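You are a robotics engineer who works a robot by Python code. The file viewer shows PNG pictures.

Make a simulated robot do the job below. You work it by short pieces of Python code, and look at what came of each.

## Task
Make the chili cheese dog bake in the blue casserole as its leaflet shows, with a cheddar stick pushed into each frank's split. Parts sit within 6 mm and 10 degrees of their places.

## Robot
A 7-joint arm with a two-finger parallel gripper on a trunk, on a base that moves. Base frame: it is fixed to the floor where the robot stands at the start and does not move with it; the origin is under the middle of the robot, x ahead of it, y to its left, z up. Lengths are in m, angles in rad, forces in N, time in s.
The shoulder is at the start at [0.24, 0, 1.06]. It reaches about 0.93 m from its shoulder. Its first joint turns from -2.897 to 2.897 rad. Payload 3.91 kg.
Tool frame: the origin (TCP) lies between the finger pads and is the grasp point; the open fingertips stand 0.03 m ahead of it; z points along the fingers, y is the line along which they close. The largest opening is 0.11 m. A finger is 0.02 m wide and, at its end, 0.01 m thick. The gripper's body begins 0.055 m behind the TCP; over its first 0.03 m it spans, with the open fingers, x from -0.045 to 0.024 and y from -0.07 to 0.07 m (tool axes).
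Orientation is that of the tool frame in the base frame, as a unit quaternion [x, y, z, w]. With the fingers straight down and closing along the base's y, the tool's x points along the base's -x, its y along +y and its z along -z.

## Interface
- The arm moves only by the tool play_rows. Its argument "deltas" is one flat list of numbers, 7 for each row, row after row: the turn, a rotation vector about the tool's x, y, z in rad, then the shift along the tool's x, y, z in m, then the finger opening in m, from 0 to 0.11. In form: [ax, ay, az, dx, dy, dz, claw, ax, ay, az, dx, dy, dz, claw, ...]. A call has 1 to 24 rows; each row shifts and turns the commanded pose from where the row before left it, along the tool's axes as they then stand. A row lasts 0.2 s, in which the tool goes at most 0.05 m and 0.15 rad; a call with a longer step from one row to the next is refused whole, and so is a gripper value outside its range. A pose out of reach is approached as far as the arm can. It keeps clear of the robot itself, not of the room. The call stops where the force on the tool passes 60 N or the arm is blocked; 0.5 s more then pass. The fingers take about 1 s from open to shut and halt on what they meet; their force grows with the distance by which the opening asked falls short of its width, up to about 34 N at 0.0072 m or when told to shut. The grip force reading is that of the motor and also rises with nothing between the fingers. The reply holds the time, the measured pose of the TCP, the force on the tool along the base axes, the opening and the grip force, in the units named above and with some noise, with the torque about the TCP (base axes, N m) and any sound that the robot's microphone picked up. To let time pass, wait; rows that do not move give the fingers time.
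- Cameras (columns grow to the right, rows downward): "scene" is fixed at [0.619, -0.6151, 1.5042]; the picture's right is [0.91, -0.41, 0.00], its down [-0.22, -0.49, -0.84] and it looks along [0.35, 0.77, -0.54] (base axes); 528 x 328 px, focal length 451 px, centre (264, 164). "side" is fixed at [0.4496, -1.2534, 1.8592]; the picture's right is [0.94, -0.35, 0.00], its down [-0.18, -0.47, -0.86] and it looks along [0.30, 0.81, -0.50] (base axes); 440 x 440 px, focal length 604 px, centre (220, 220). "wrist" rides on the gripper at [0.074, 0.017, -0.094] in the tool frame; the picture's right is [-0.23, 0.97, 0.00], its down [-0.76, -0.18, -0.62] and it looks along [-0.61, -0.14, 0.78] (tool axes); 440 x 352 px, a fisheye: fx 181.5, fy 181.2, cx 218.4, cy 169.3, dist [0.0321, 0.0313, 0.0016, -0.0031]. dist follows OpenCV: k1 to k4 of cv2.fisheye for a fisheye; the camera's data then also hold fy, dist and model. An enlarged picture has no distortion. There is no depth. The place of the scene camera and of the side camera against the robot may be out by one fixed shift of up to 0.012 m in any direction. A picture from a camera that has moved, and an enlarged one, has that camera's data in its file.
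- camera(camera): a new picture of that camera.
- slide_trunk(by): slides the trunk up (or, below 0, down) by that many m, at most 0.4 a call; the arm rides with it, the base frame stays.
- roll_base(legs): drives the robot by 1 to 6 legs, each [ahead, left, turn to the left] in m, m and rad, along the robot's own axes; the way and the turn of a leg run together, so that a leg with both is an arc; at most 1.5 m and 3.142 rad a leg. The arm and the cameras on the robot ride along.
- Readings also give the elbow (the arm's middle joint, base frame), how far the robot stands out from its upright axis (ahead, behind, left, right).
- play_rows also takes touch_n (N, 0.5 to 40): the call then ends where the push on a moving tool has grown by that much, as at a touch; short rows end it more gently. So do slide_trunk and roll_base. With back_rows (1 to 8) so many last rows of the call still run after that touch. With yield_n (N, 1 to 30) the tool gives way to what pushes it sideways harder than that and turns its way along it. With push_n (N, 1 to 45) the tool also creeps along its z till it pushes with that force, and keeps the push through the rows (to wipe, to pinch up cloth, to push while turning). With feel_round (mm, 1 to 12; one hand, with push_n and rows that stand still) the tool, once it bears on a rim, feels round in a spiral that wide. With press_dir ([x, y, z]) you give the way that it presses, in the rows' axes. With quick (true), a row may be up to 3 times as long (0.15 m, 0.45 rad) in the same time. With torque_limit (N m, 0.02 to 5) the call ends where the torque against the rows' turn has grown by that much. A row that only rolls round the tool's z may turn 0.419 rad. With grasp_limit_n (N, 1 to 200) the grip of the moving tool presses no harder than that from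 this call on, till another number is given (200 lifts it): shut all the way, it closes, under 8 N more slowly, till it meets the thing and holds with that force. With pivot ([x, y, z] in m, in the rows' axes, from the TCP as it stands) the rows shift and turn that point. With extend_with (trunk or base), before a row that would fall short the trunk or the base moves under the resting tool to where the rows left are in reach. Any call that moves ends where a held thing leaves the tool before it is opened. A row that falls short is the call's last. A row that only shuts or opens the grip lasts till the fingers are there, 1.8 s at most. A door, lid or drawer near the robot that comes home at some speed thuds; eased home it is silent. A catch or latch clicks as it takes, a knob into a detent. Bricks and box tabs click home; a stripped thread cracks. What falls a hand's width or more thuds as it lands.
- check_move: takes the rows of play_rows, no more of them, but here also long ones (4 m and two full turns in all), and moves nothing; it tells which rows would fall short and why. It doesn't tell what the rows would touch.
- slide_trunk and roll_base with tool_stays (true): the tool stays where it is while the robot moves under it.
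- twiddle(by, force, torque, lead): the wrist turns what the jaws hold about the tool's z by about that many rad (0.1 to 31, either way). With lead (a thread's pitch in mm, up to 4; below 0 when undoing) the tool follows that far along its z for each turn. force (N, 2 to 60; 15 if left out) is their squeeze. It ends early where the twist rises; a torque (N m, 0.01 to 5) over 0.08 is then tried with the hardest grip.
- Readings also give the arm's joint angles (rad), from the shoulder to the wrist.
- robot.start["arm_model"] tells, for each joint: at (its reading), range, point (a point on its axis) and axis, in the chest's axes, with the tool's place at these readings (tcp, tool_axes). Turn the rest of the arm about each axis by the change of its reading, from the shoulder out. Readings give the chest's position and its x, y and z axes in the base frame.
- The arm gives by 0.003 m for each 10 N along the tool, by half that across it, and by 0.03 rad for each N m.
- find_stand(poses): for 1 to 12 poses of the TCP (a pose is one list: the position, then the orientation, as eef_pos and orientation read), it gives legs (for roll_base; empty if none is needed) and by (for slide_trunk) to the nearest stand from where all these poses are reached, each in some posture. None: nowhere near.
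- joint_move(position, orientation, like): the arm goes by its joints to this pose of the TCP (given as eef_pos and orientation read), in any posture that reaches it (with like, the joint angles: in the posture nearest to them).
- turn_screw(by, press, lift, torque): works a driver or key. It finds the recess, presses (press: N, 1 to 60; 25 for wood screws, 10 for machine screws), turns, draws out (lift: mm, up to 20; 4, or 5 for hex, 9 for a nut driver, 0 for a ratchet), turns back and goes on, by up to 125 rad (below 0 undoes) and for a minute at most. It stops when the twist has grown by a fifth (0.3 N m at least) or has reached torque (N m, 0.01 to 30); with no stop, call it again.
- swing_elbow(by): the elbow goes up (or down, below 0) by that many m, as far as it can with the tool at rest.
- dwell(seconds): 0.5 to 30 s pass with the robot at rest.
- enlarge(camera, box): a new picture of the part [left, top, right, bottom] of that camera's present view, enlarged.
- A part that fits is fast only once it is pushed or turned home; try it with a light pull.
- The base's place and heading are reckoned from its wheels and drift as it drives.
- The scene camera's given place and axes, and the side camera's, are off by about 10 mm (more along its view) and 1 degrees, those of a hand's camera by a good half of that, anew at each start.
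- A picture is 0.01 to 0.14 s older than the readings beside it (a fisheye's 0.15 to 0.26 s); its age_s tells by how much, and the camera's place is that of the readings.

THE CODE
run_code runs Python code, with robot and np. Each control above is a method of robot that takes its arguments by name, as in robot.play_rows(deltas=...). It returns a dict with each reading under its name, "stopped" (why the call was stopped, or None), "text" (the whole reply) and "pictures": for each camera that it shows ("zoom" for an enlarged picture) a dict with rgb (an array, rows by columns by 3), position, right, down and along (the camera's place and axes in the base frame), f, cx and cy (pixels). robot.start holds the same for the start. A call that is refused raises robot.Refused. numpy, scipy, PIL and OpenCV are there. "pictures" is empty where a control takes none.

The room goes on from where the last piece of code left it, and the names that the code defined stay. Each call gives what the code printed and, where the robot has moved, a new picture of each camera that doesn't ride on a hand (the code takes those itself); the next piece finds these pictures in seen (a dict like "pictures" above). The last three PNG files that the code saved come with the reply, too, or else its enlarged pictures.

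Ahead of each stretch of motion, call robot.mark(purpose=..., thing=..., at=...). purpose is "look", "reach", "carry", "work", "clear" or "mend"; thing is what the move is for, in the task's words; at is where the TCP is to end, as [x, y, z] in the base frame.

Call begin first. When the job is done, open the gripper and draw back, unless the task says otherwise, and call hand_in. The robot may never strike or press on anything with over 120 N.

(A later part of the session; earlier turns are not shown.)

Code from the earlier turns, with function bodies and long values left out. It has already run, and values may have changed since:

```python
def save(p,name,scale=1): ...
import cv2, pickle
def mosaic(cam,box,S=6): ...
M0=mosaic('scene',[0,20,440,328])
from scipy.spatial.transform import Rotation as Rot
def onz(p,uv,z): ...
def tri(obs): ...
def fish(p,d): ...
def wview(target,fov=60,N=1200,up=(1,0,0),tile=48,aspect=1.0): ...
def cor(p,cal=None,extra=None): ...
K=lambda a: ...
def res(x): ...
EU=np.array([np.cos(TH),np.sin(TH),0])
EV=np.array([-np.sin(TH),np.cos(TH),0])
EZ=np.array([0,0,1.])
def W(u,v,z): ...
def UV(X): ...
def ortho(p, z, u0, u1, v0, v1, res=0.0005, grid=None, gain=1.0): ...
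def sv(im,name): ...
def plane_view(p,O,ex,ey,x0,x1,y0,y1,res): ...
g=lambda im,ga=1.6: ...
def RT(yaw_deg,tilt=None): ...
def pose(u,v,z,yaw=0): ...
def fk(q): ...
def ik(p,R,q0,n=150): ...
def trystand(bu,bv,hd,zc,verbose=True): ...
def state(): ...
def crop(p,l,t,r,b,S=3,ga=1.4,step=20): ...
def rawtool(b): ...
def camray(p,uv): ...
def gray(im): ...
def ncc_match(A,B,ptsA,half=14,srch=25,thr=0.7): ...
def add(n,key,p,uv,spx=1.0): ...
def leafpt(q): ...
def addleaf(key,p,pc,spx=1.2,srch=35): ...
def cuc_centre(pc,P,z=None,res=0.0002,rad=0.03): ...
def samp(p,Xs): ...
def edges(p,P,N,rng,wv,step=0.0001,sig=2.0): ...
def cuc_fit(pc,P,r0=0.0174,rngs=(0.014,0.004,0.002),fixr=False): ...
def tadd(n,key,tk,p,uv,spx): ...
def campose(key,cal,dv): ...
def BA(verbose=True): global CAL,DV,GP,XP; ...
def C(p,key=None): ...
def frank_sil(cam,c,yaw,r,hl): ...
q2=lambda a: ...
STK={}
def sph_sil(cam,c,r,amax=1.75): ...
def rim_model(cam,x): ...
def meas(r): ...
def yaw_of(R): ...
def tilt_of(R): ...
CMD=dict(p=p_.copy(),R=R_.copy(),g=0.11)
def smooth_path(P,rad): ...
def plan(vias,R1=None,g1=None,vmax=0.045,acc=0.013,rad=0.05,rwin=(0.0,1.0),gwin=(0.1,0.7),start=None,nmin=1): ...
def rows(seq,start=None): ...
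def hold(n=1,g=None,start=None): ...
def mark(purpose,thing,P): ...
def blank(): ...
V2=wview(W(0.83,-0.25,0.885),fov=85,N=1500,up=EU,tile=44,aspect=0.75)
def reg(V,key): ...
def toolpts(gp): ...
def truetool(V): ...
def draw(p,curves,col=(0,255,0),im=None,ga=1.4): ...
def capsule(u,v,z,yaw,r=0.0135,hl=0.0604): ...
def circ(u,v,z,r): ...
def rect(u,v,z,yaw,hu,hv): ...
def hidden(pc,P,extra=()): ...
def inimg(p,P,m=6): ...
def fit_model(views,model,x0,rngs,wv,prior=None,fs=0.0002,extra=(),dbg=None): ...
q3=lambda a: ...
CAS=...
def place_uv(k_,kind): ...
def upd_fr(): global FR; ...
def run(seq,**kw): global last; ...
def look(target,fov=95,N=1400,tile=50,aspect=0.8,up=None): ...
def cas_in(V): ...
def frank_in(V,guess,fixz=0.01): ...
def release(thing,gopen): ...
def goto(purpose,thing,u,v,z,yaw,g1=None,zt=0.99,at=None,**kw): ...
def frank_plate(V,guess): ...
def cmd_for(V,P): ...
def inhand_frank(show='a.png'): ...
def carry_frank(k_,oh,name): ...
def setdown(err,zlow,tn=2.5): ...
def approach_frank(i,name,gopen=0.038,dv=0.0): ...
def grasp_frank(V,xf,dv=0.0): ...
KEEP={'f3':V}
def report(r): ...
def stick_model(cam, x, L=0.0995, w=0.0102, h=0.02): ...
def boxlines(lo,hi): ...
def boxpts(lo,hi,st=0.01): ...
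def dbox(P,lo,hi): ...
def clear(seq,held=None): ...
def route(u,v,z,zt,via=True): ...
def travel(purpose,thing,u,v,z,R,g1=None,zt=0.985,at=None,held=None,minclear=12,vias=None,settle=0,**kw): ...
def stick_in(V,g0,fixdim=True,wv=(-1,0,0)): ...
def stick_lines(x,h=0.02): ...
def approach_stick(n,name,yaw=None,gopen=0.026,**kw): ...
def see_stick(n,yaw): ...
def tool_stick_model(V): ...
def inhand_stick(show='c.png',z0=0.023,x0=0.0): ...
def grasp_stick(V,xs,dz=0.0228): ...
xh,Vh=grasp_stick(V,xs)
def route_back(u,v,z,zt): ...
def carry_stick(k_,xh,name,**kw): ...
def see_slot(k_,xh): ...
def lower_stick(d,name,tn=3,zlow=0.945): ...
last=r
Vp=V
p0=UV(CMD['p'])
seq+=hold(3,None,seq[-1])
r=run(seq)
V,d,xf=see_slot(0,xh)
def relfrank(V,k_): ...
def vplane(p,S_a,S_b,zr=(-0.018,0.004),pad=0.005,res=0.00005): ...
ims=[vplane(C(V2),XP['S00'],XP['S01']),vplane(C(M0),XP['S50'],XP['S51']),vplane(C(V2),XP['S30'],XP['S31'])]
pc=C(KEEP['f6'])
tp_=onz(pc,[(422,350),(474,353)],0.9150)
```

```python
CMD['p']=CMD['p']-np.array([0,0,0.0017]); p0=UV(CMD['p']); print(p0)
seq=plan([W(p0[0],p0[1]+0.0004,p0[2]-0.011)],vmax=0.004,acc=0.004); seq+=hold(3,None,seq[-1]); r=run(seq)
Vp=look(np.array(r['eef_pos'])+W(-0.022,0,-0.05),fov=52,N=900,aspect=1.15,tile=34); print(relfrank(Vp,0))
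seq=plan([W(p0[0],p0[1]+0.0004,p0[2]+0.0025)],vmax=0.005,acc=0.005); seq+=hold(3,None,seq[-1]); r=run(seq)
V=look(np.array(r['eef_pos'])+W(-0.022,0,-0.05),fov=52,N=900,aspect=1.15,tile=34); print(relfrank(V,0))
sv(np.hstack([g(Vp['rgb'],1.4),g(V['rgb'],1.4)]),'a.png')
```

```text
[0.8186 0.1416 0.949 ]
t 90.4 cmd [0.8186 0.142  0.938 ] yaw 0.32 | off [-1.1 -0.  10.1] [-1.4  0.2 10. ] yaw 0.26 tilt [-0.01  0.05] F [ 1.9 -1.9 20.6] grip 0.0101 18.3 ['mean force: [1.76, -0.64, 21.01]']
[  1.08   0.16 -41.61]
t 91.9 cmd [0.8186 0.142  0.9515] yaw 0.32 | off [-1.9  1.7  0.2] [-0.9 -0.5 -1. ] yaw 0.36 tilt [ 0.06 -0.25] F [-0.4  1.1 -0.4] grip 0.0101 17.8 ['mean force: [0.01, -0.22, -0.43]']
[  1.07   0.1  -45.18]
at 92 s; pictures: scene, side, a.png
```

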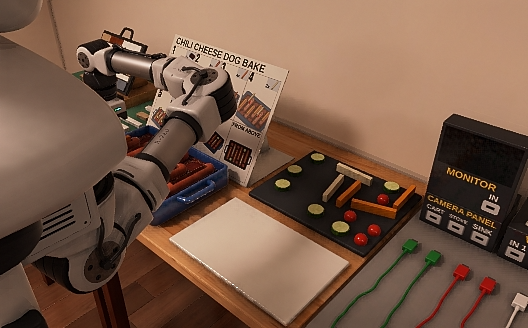

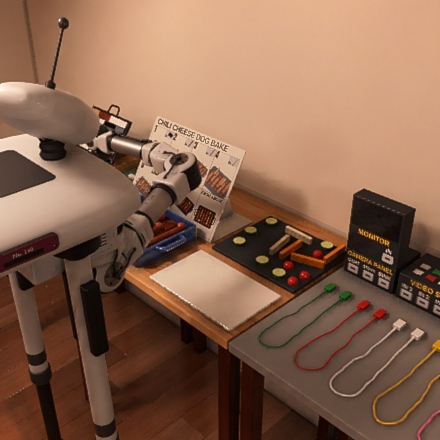

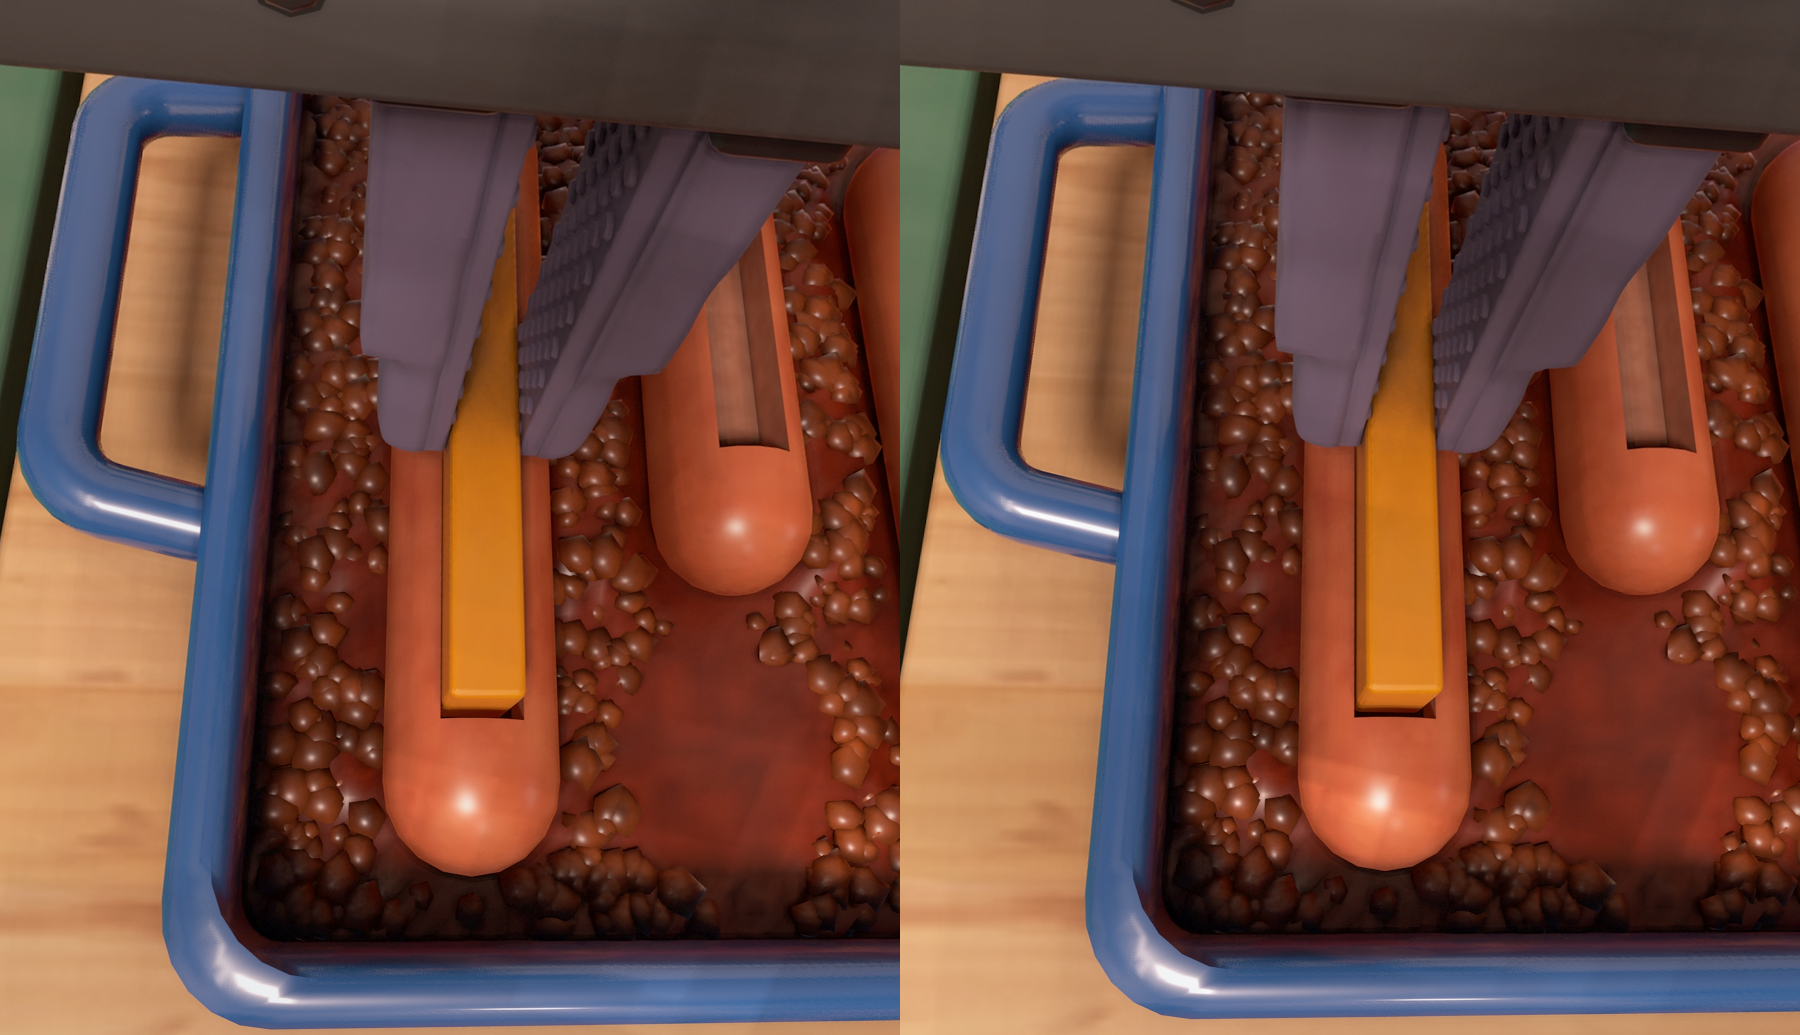

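```python
p0=UV(CMD['p']); mk=lambda z,g_=0.0,p=None:dict(p=W(p0[0],p0[1],z),R=CMD['R'].copy(),g=g_)
r=run([mk(0.9485),mk(0.9455),mk(0.9455),mk(0.9482)])
release('orange cheddar stick 1',0.024)
V,xs=approach_stick('O2','orange cheddar stick 2',zt=0.995)
a=mosaic('scene',[105,120,240,230],S=6); save(a,'a.png')
```

```text
t 92.9 cmd [0.8186 0.142  0.9482] yaw 0.32 | off [-2.5  0.8 -0.3] [-0.7  0.6 -1.3] yaw 0.33 tilt [ 0.09 -0.2 ] F [-0.2 -0.5  1.8] grip 0.0101 18.3 []
t 93.7 cmd [0.8186 0.142  0.9482] yaw 0.32 | off [-0.5  0.5 -0.5] [-0.3  1.7 -1.8] yaw 0.35 tilt [-0.02 -0.11] F [-0.1 -0.1 -0.1] grip 0.0241 0.0 ['mean force: [0.12, -0.1, 1.83]']
19 rows {'leaf': 60, 'mon': 103, 'wall': 125}
t 98.0 cmd [ 1.103  -0.3974  0.942 ] yaw 3.60 | off [-0.2  1.2 -0.6] [ 0.6  1.3 -1.4] yaw 3.60 tilt [-0.03  0.08] F [ 0.6 -0.6 -0.6] grip 0.025 0.1 []
stick [ 1.1025 -0.3963  0.8914  0.0659] 0.018 rel mm [ -1.1  -0.2 -49.2] yaw diff 0.17
at 98 s; pictures: scene, side, b.png, a.png
```

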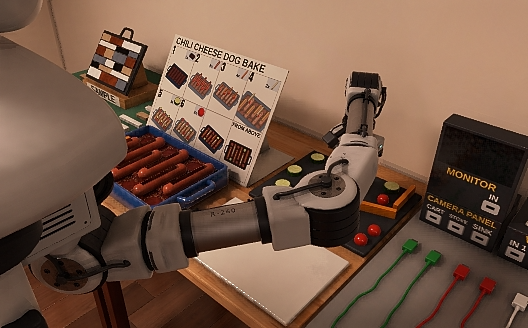

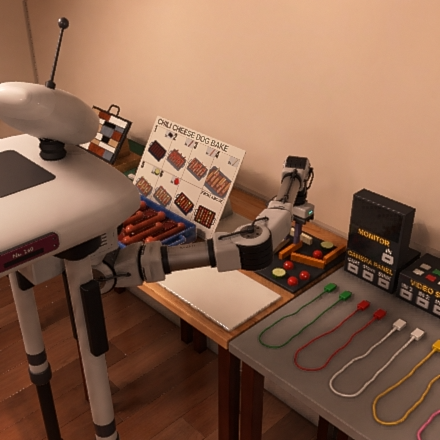

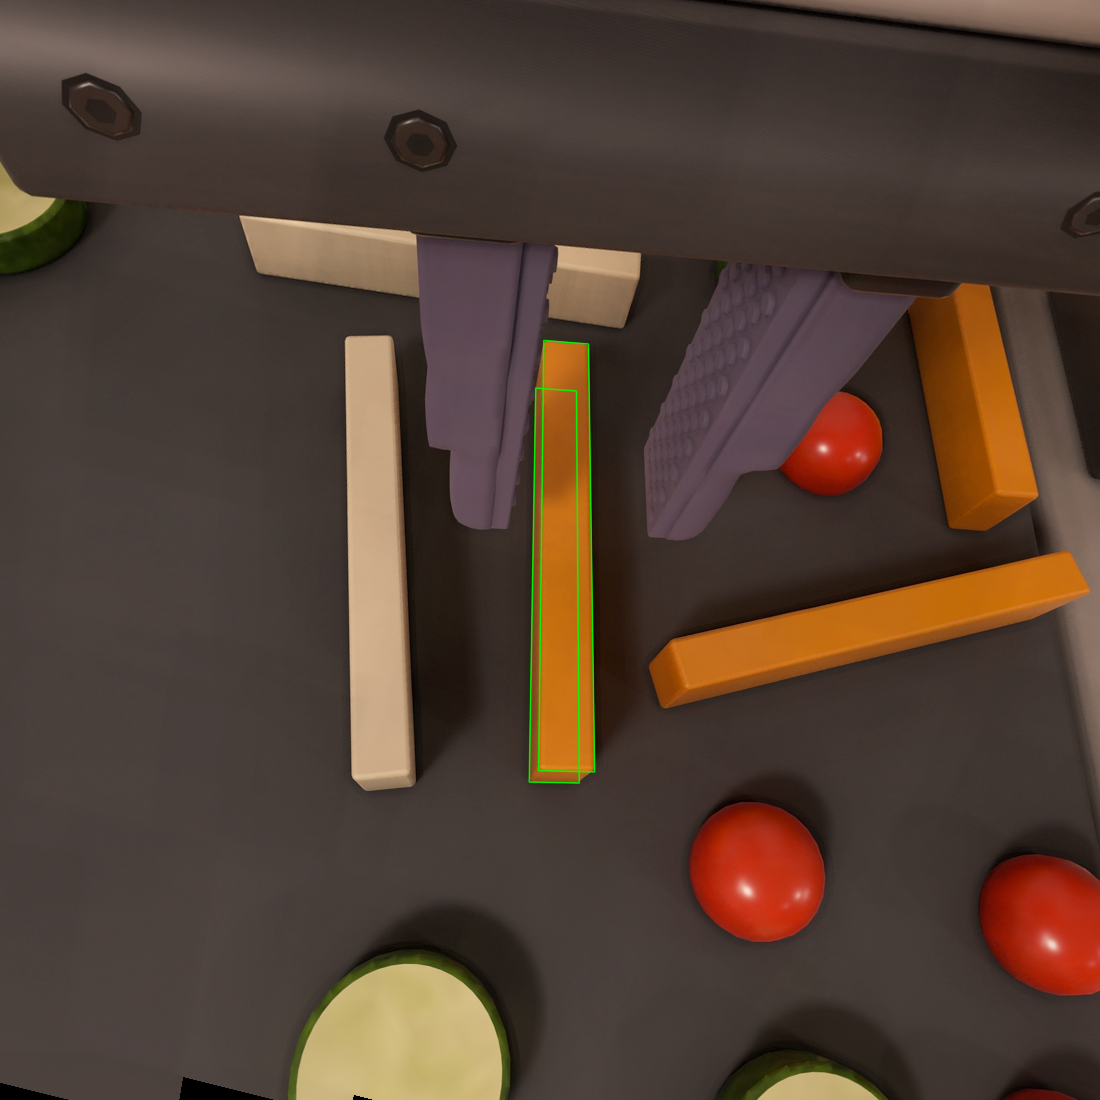

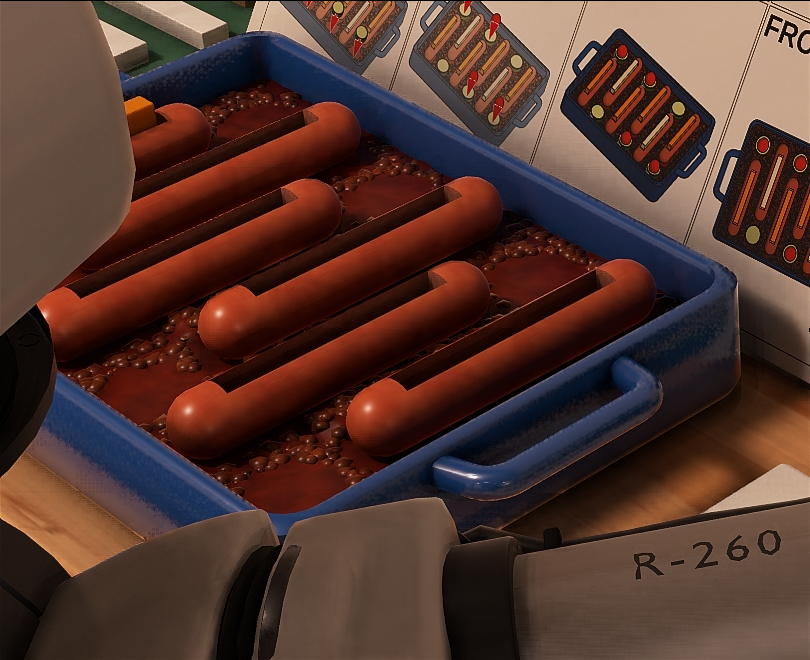

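```python
def grasp_stick(V,xs,dz=0.0222):
    tp,Rt=truetool(V); c=cmd_for(V,UV(W(xs[0],xs[1],xs[2]+dz)))
    Rn=Rot.from_rotvec([0,0,xs[3]-np.radians(yaw_of(Rt))]).as_matrix()@CMD['R']
    seq=plan([W(*c)],Rn,vmax=0.015,acc=0.008); seq+=hold(1,0.0,seq[-1]); run(seq,grasp_limit_n=18); return inhand_stick(z0=dz+0.001)
xh,Vh=grasp_stick(V,xs)
assert 0.009<last['grip_width']<0.012 and abs(xh[0])<0.003
def see_slot(k_,xh,wv=(0,-1,0.8)):
    tp,Rt=meas(last); V=look(tp+Rt@np.array([0.022,0,0.05]),fov=52,N=1000,aspect=1.15,tile=34,up=-Rt[:,0]); mdl,cor_=tool_stick_model(V)
    tp,Rt=truetool(V); pc=C(V); t=place_uv(k_,'f')
    ex_=[([xh[0]-.051,-.0065,xh[2]-.001],[xh[0]+.051,.0065,xh[2]+.021])]
    xf,e=fit_model([pc],lambda cam,x:frank_sil(cam,W(x[0],x[1],x[2]),x[3],0.0136,0.0606),np.r_[t,0.9035,CAS[2]],(0.004,0.002,0.001),(-1,0,0),prior=lambda x:[1.0*(x[2]-0.9035-(UV(tp)[2]-UV(CMD['p'])[2]))],extra=ex_)
    x,e2=fit_model([pc],mdl,xh,(0.0012,0.0008),wv,prior=lambda x:[3*(x[2]-xh[2]),0.1*(x[4]-xh[4])])
    sb_=UV(tp+Rt@np.array([x[0],x[1],x[2]+0.02])); sy=yaw_of(Rt)-np.degrees(x[3])
    print('frank',xf,round(e*1e3,3),'err',np.round(1e3*(xf[:2]-t),1),'stick',np.round(1e3*x[:3],2),np.round(np.degrees(x[3:]),2),round(e2*1e3,3))
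    d=np.r_[xf[:2]-sb_[:2],np.degrees(xf[3])-sy]; print('move by mm',np.round(1e3*d[:2],2),'deg',round(d[2],2),'gap',round(1e3*(sb_[2]-xf[2]-0.0122),1))
    im=draw(pc,[rect(xf[0],xf[1],xf[2]+0.0122,xf[3],0.0525,0.0062)],(0,255,255)); sv(draw(pc,cor_(x),im=im),'a.png')
    return V,d,xf
CORNER=(0.945,-0.27)
V,d,xf=carry_stick(2,xh,'orange cheddar stick 2')
```

```text
t 100.2 cmd [ 1.1019 -0.3976  0.915 ] yaw 3.77 | off [-1.3  1.6 -0.6] [ 0.6  0.4 -0.7] yaw 3.50 tilt [-0.01  0.11] F [0.2 0.8 0. ] grip 0.0103 15.8 []
in hand mm [ 0.37  0.12 22.28] yaw,pitch deg [-0.2   0.02] 0.014
18 rows {'leaf': 51, 'mon': 102, 'wall': 126}
t 104.0 cmd [0.8199 0.0452 0.971 ] yaw 0.30 | off [-1.8  2.1 -1.3] [-1.4  1.3 -2.1] yaw 0.34 tilt [-0.05  0.05] F [ 0.3  0.1 -1.1] grip 0.0103 15.5 []
code21:10: RuntimeWarning: invalid value encountered in sqrt
  nn=w*r/D+sg*n*np.sqrt(1-(r/D)**2); P.append(q+r*nn); N.append(nn)
frank [0.8176 0.0467 0.9015 0.0106] 0.109 err [-1.3  0.5] stick [ 0.34  0.15 22.28] [-0.22  0.02] 0.005
move by mm [-0.52 -0.01] deg 0.05 gap 13.0
at 104 s; pictures: scene, side, c.png, a.png
```

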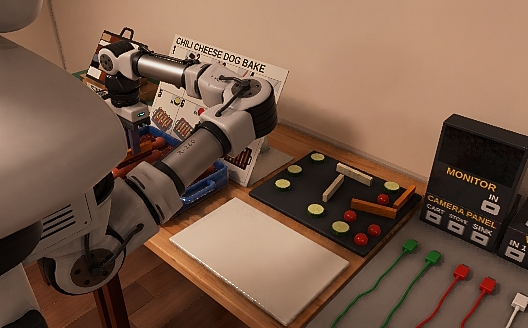

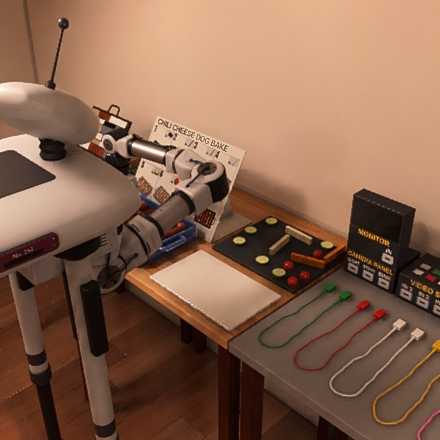

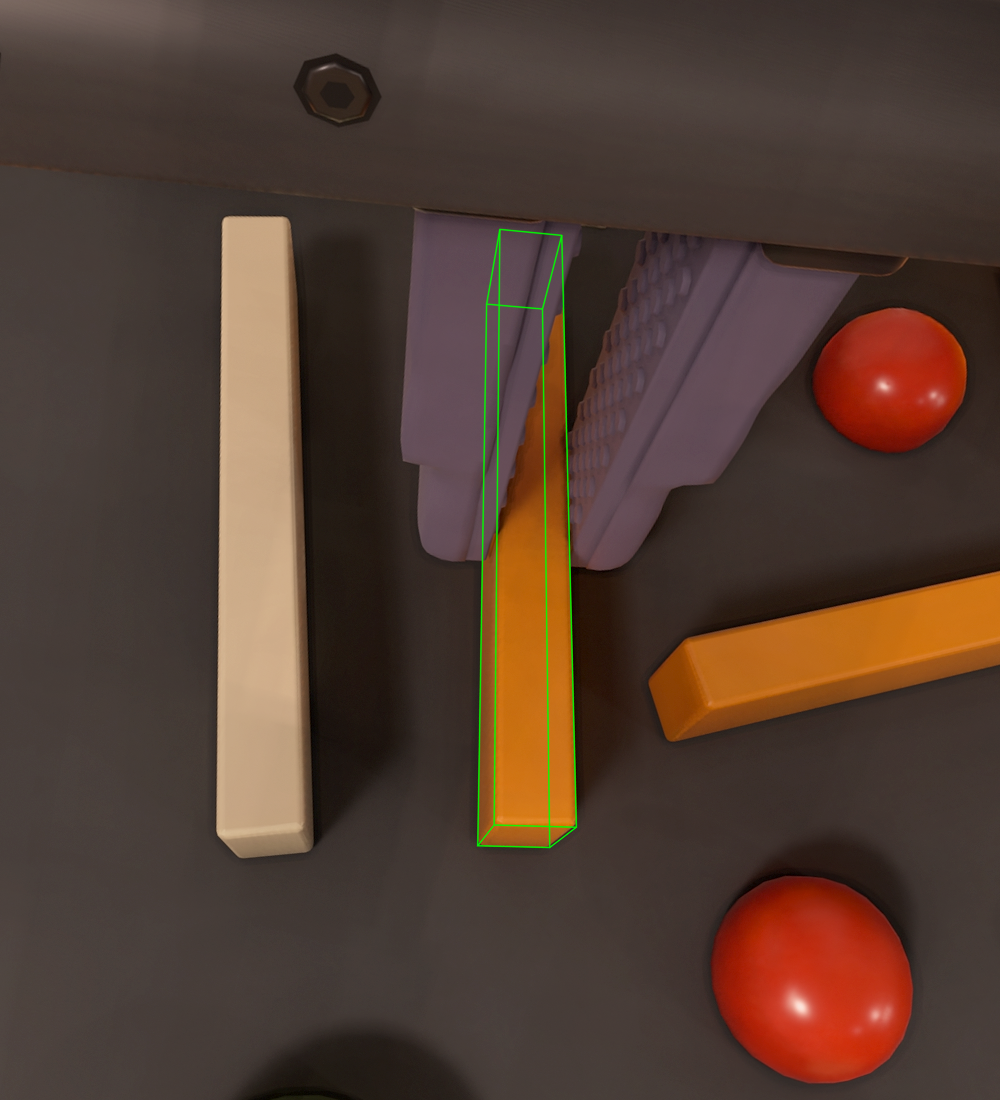

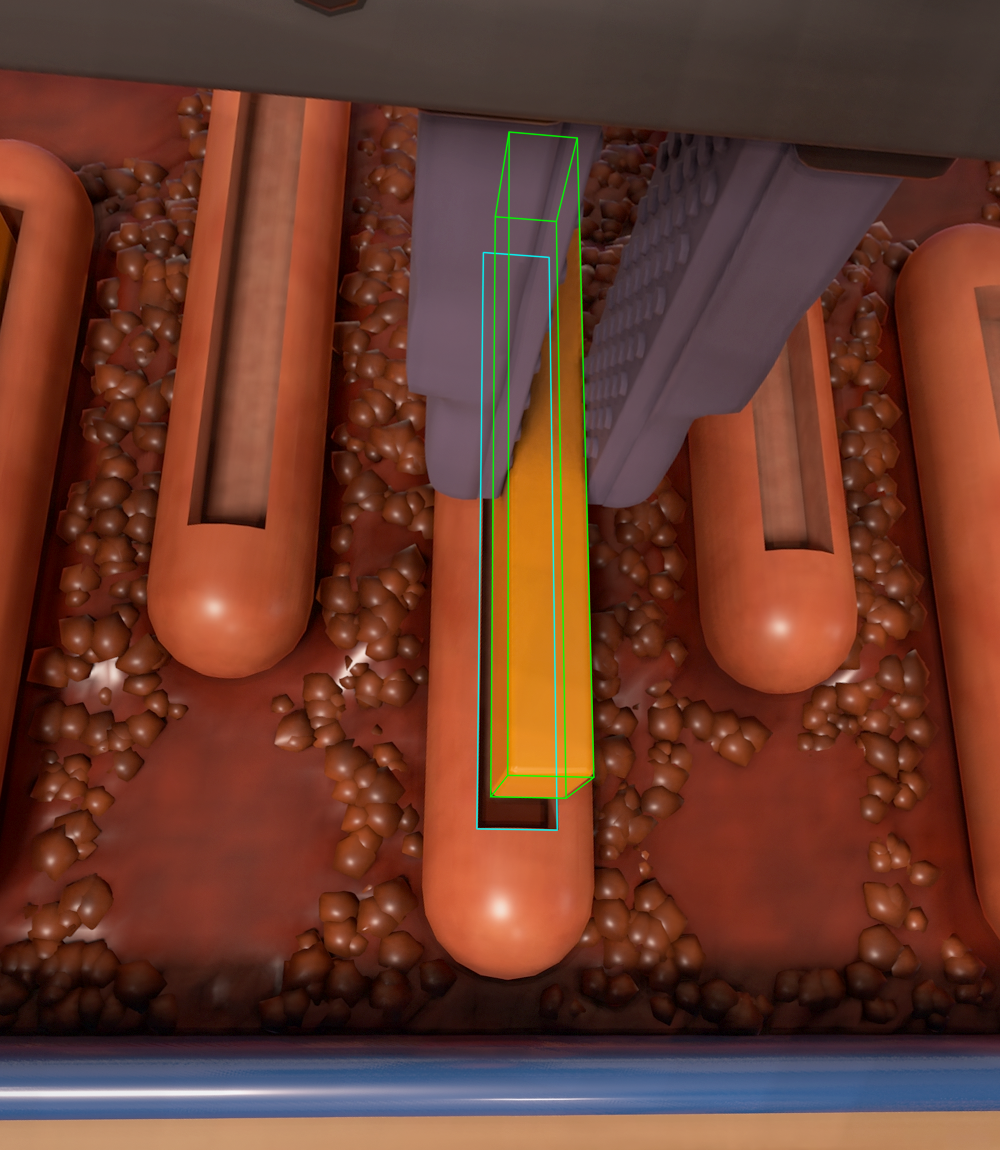

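```python
def insert(d,name,xh):
    zexp=0.9487-(0.0242-xh[2]); r=lower_stick(d,name,tn=8,zlow=zexp-0.008)
    z=UV(CMD['p'])[2]; print('stop z %.4f expected %.4f'%(z,zexp),r['stopped'] is not None)
    V=look(np.array(r['eef_pos'])+W(-0.022,0,-0.05),fov=52,N=800,aspect=1.15,tile=40); sv(g(V['rgb'],1.4),'a.png')
    return bool(r['stopped']) and abs(z-zexp)<0.003
ok=insert(d,'orange cheddar stick 2',xh)
if ok:
    release('orange cheddar stick 2',0.024)
    V,xs=approach_stick('O3','orange cheddar stick 3',zt=0.995)
```

```text
t 106.4 cmd [0.8194 0.0451 0.9459] yaw 0.34 | off [-0.9  0.5  0.8] [-0.9  2.  -0.8] yaw 0.33 tilt [0.03 0.13] F [1.3 0.4 0.4] grip 0.0103 15.8 ['stopped in row 9: the force on the tool changed by as much as was asked; the commanded pos']
stop z 0.9459 expected 0.9468 True
t 106.9 cmd [0.8194 0.0451 0.9459] yaw 0.34 | off [-0.9  0.5  0.8] [-0.8  1.9 -0.8] yaw 0.33 tilt [0.02 0.12] F [ 0.5 -0.2  0. ] grip 0.0242 0.2 ['mean force: [0.4, -0.32, 0.46]']
18 rows {'leaf': 73, 'mon': 47, 'wall': 136}
t 111.0 cmd [ 1.0921 -0.4696  0.942 ] yaw -71.44 | off [-0.5  1.5  1. ] [1.3 0.9 0.4] yaw -71.17 tilt [ 0.1  -0.19] F [ 0.4 -0.5  0.6] grip 0.0251 0.1 []
stick [ 1.092  -0.4682  0.8924 -1.246 ] 0.015 rel mm [ -1.3   0.4 -50. ] yaw diff -0.22
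at 111 s; pictures: scene, side, a.png, b.png
```

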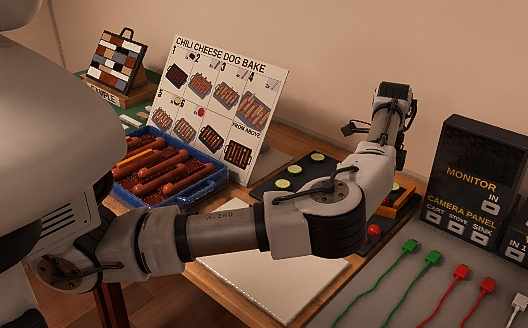

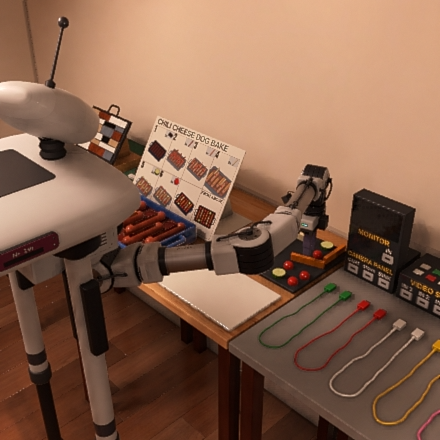

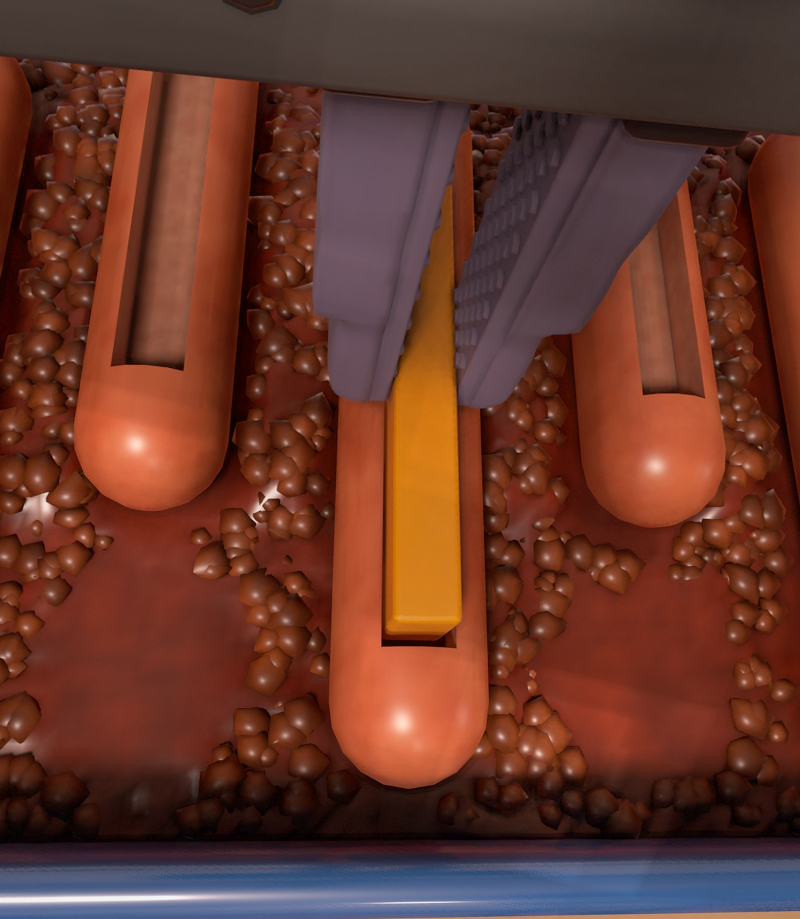

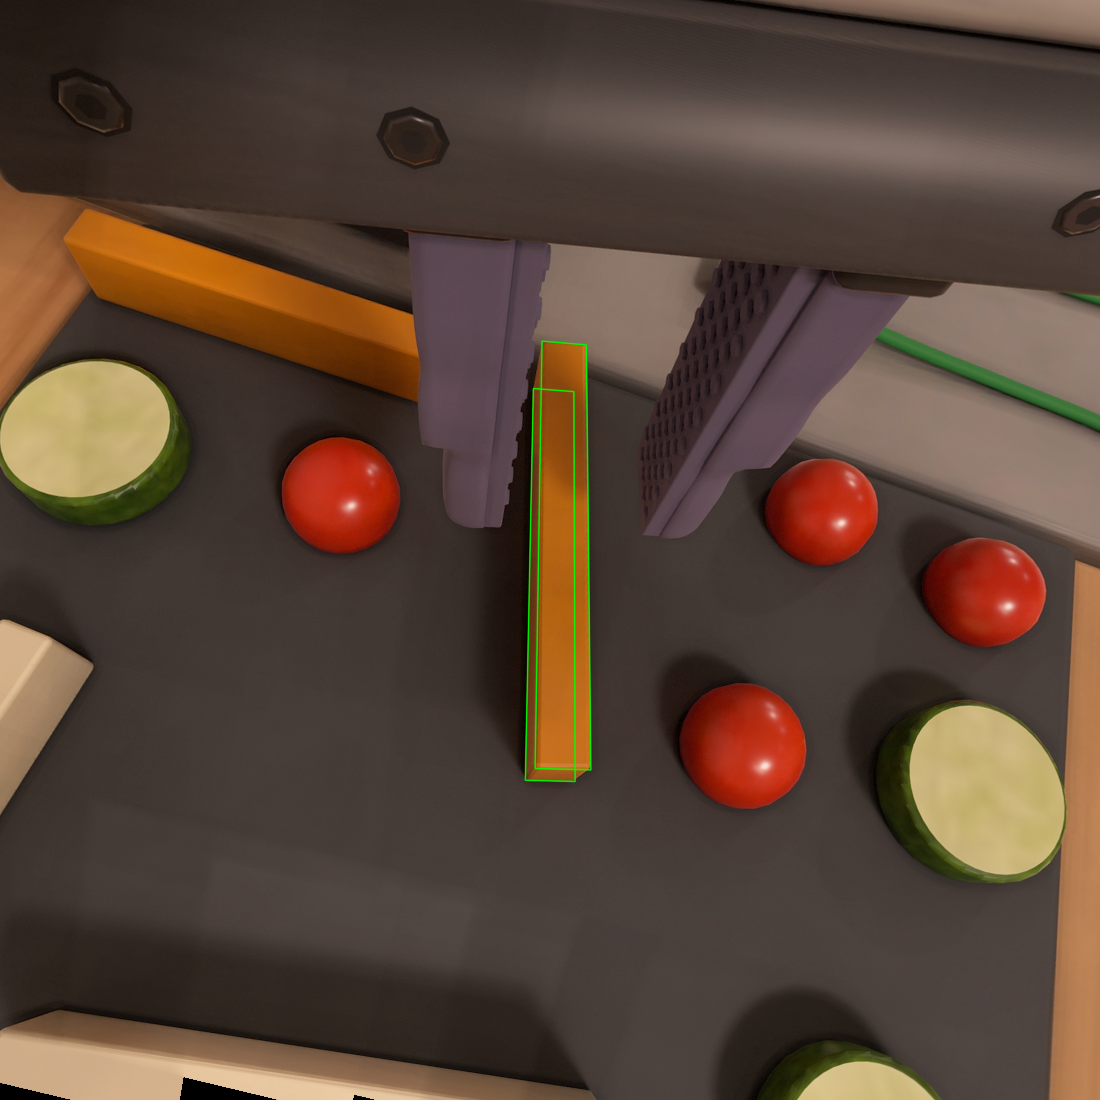

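```python
KEEP['o3']=V
xh,Vh=grasp_stick(V,xs,dz=0.0228)
assert 0.009<last['grip_width']<0.012 and abs(xh[0])<0.003
CORNER=(0.93,-0.27)
V,d,xf=carry_stick(3,xh,'orange cheddar stick 3')
```

```text
t 113.2 cmd [ 1.0907 -0.4691  0.9148] yaw -71.66 | off [-0.3  2.6  0.5] [0.9 2.5 0.3] yaw -71.75 tilt [ 0.07 -0.2 ] F [ 0.6 -0.1 -0.2] grip 0.0101 16.6 []
in hand mm [-0.56  0.18 23.1 ] yaw,pitch deg [-0.25  0.03] 0.01
18 rows {'leaf': 60, 'mon': 44, 'wall': 137}
t 117.0 cmd [ 0.8671 -0.0031  0.971 ] yaw 0.30 | off [-0.3  1.9 -0.5] [-1.3  3.4 -0.8] yaw 0.47 tilt [-0.05 -0.15] F [-0.3 -0.2 -0.2] grip 0.01 16.0 []
frank [ 0.8657 -0.0004  0.9027  0.0129] 0.089 err [-1.3  1.7] stick [-0.54  0.19 23.1 ] [-0.23  0.03] 0.01
move by mm [-0.64 -0.82] deg 0.04 gap 12.2
at 117 s; pictures: scene, side, c.png, a.png
```

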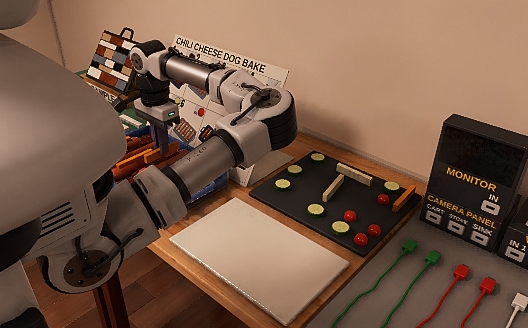

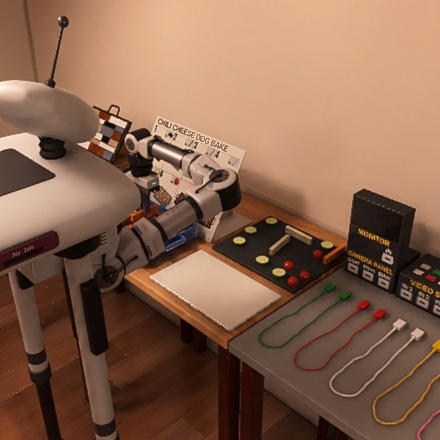

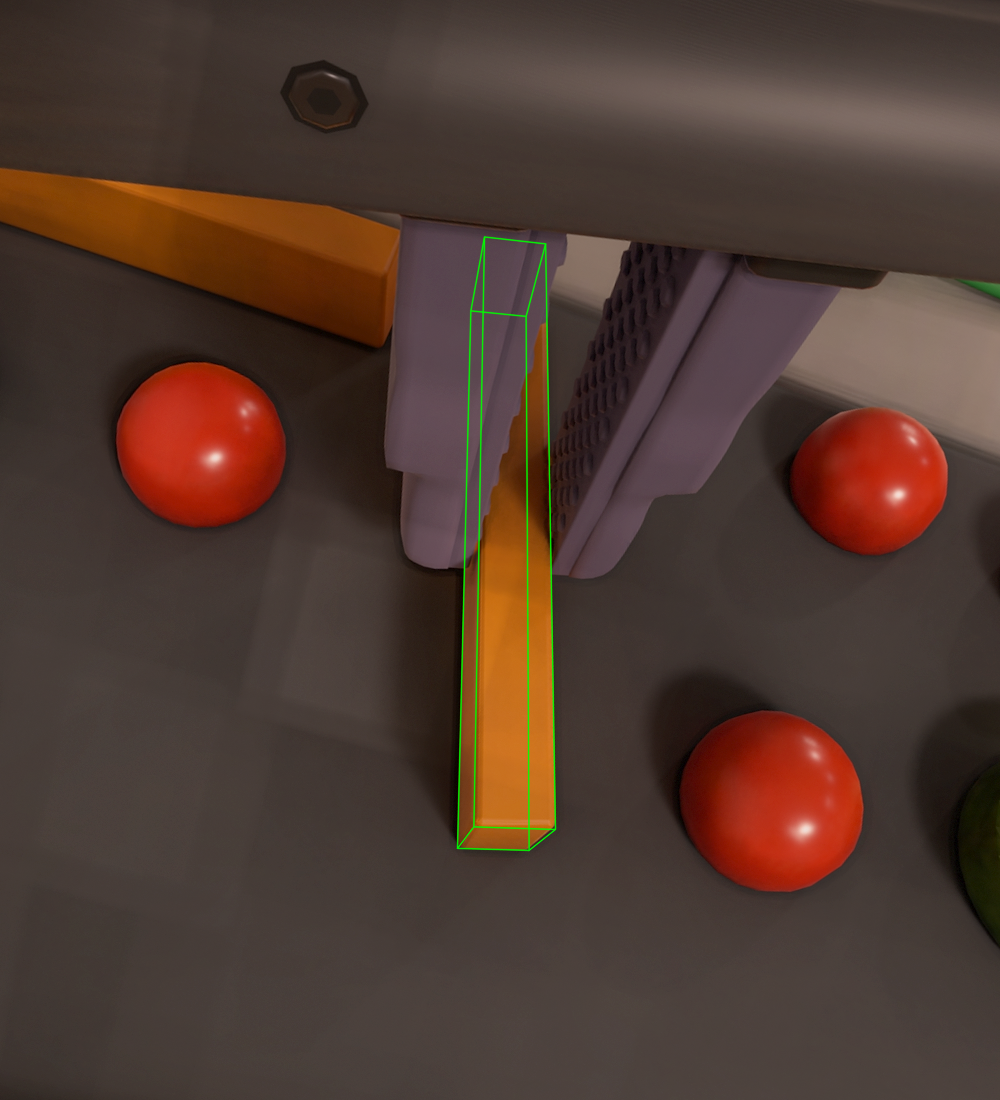

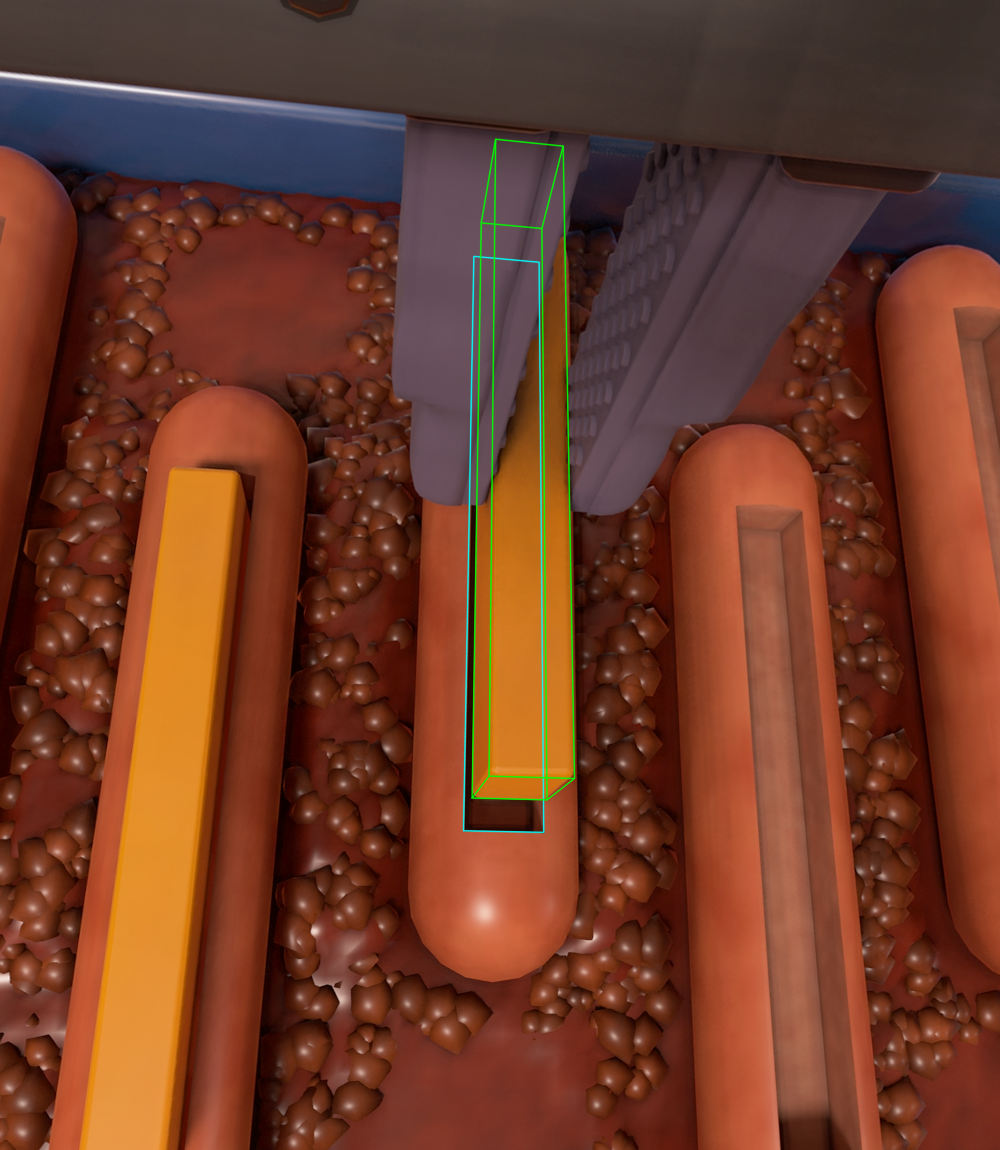

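```python
ok=insert(d,'orange cheddar stick 3',xh)
if ok: release('orange cheddar stick 3',0.024)
s_=STK['O4']; x,e=fit_model([C(KEEP['o3']),C(M0)],lambda cam,x:stick_model(cam,x[:4],0.0997,0.0108,0.02),np.r_[s_[:3],np.radians(s_[3])],(0.002,0.001),(-1,0,0),prior=lambda x:[0.5*(x[2]-0.892)]); print(s_,x,e)
def Rlean(yaw,lean):
    a=np.cos(np.radians(yaw))*EU+np.sin(np.radians(yaw))*EV; return Rot.from_rotvec(-a*np.radians(lean)).as_matrix()@RT(yaw)
for lean in (8,10,12,14):
    R=Rlean(s_[3],lean); G=W(s_[0],s_[1],0.892-0.0035)-R[:,2]*0.0263
    sv0=dict(CMD); CMD.update(p=G-R[:,2]*0.04,R=R); print(lean,tilt_of(R),UV(G),clear([dict(p=G,R=R,g=0.026)])); CMD.update(sv0)
```

```text
t 119.4 cmd [ 0.8665 -0.0039  0.9481] yaw 0.34 | off [-1.2  1.9  0.5] [-0.4  1.5 -0.5] yaw 0.47 tilt [ 0.06 -0.21] F [0.3 0.4 1.1] grip 0.01 15.9 ['stopped in row 9: the force on the tool changed by as much as was asked; the commanded pos']
stop z 0.9481 expected 0.9476 True
t 120.2 cmd [ 0.8665 -0.0039  0.9481] yaw 0.34 | off [-1.2  1.9  0.5] [-0.4  1.5 -0.5] yaw 0.47 tilt [ 0.06 -0.22] F [-0.3  0.   0.5] grip 0.0242 0.0 ['mean force: [0.06, -0.08, 0.35]']
[ 1.1754 -0.5014  0.8915  2.2455] [ 1.1741 -0.5019  0.8918  0.0407] 7.799871394283574e-05
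8 [ 0.3124 -7.9679] [ 1.1752 -0.4978  0.9145] {'leaf': 227, 'mon': 8, 'wall': 54}
10 [ 0.3898 -9.9417] [ 1.1752 -0.4969  0.9144] {'leaf': 218, 'mon': 11, 'wall': 54}
12 [  0.4667 -11.9033] [ 1.1752 -0.496   0.9142] {'leaf': 209, 'mon': 14, 'wall': 55}
14 [  0.5431 -13.8505] [ 1.1751 -0.4951  0.914 ] {'leaf': 200, 'mon': 17, 'wall': 55}
at 120 s; pictures: scene, side, a.png
```

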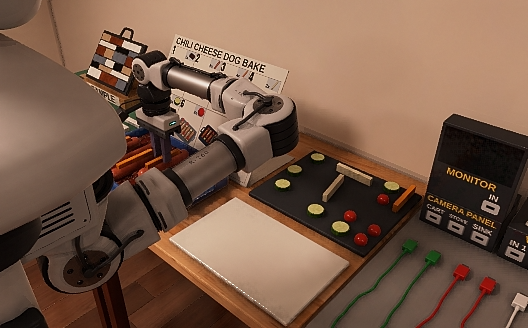

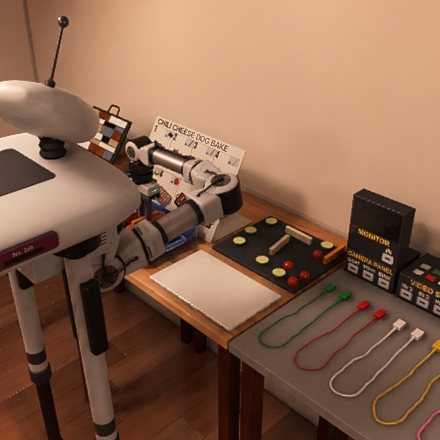

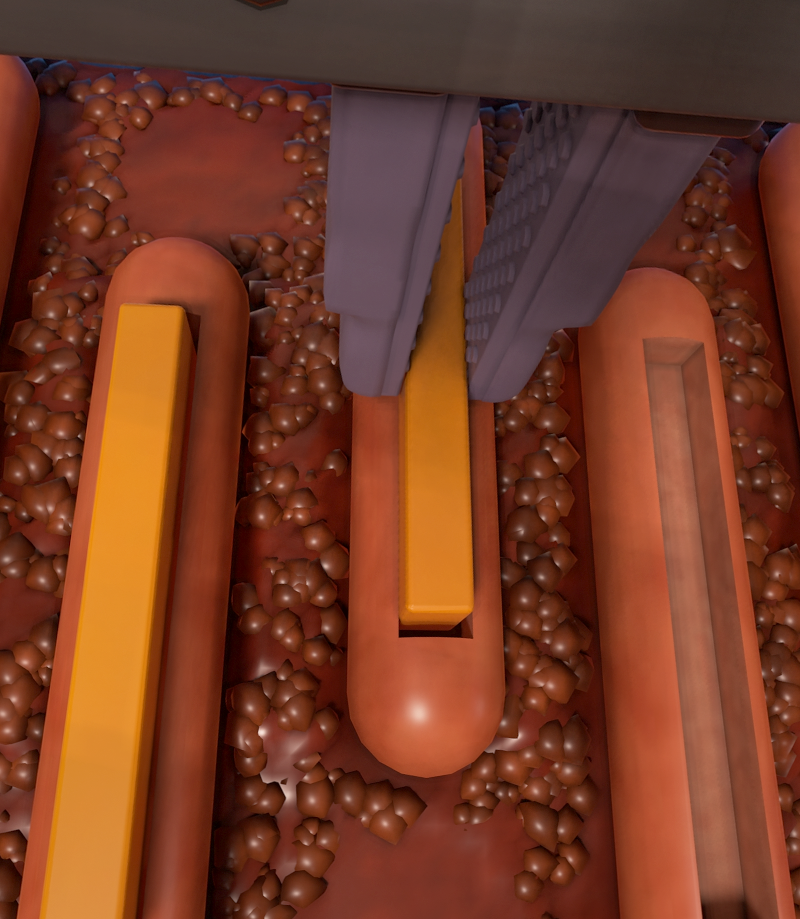

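```python
STK['O4']=np.r_[1.1745,-0.5018,0.8918,2.3]; s_=STK['O4']
RL=Rlean(s_[3],10); bvec=np.cross(EZ,np.cos(np.radians(s_[3]))*EU+np.sin(np.radians(s_[3]))*EV)
G=W(s_[0],s_[1],s_[2]+0.0006)+0.0033*bvec-RL[:,2]*0.0225+W(0.0003,-0.0015,0)
H=G-RL[:,2]*0.028; U=G-RL[:,2]*0.082; p0=UV(CMD['p']); h=UV(H)
travel('reach','orange cheddar stick 4',h[0],h[1],h[2],RL,0.026,at=G,vias=[W(p0[0],p0[1],0.995),W(0.95,-0.27,0.995),U,H],rwin=(0.1,0.7),minclear=10,settle=1)
V,xs=see_stick('O4',s_[3])
tp,Rt=truetool(V); Vm=look(W(1.17,-0.553,0.97),fov=90,N=900,up=EZ); sv(g(Vm['rgb'],1.6),'c.png')
a=mosaic('scene',[340,80,470,250],S=5); save(a,'a.png')
```

```text
19 rows {'leaf': 71, 'mon': 16, 'wall': 55}
t 124.2 cmd [ 1.1743 -0.4912  0.9421] yaw 2.30 | off [-0.6  1.4 -1. ] [-1.3  1.3 -2.3] yaw 2.10 tilt [ 0.24 -9.78] F [ 0.1 -0.1 -0.9] grip 0.0263 0.0 []
stick [ 1.173  -0.5013  0.8873  0.0446] 0.02 rel mm [  0.1 -11.3 -52.6] yaw diff 0.45
at 124 s; pictures: scene, side, b.png, c.png, a.png
```

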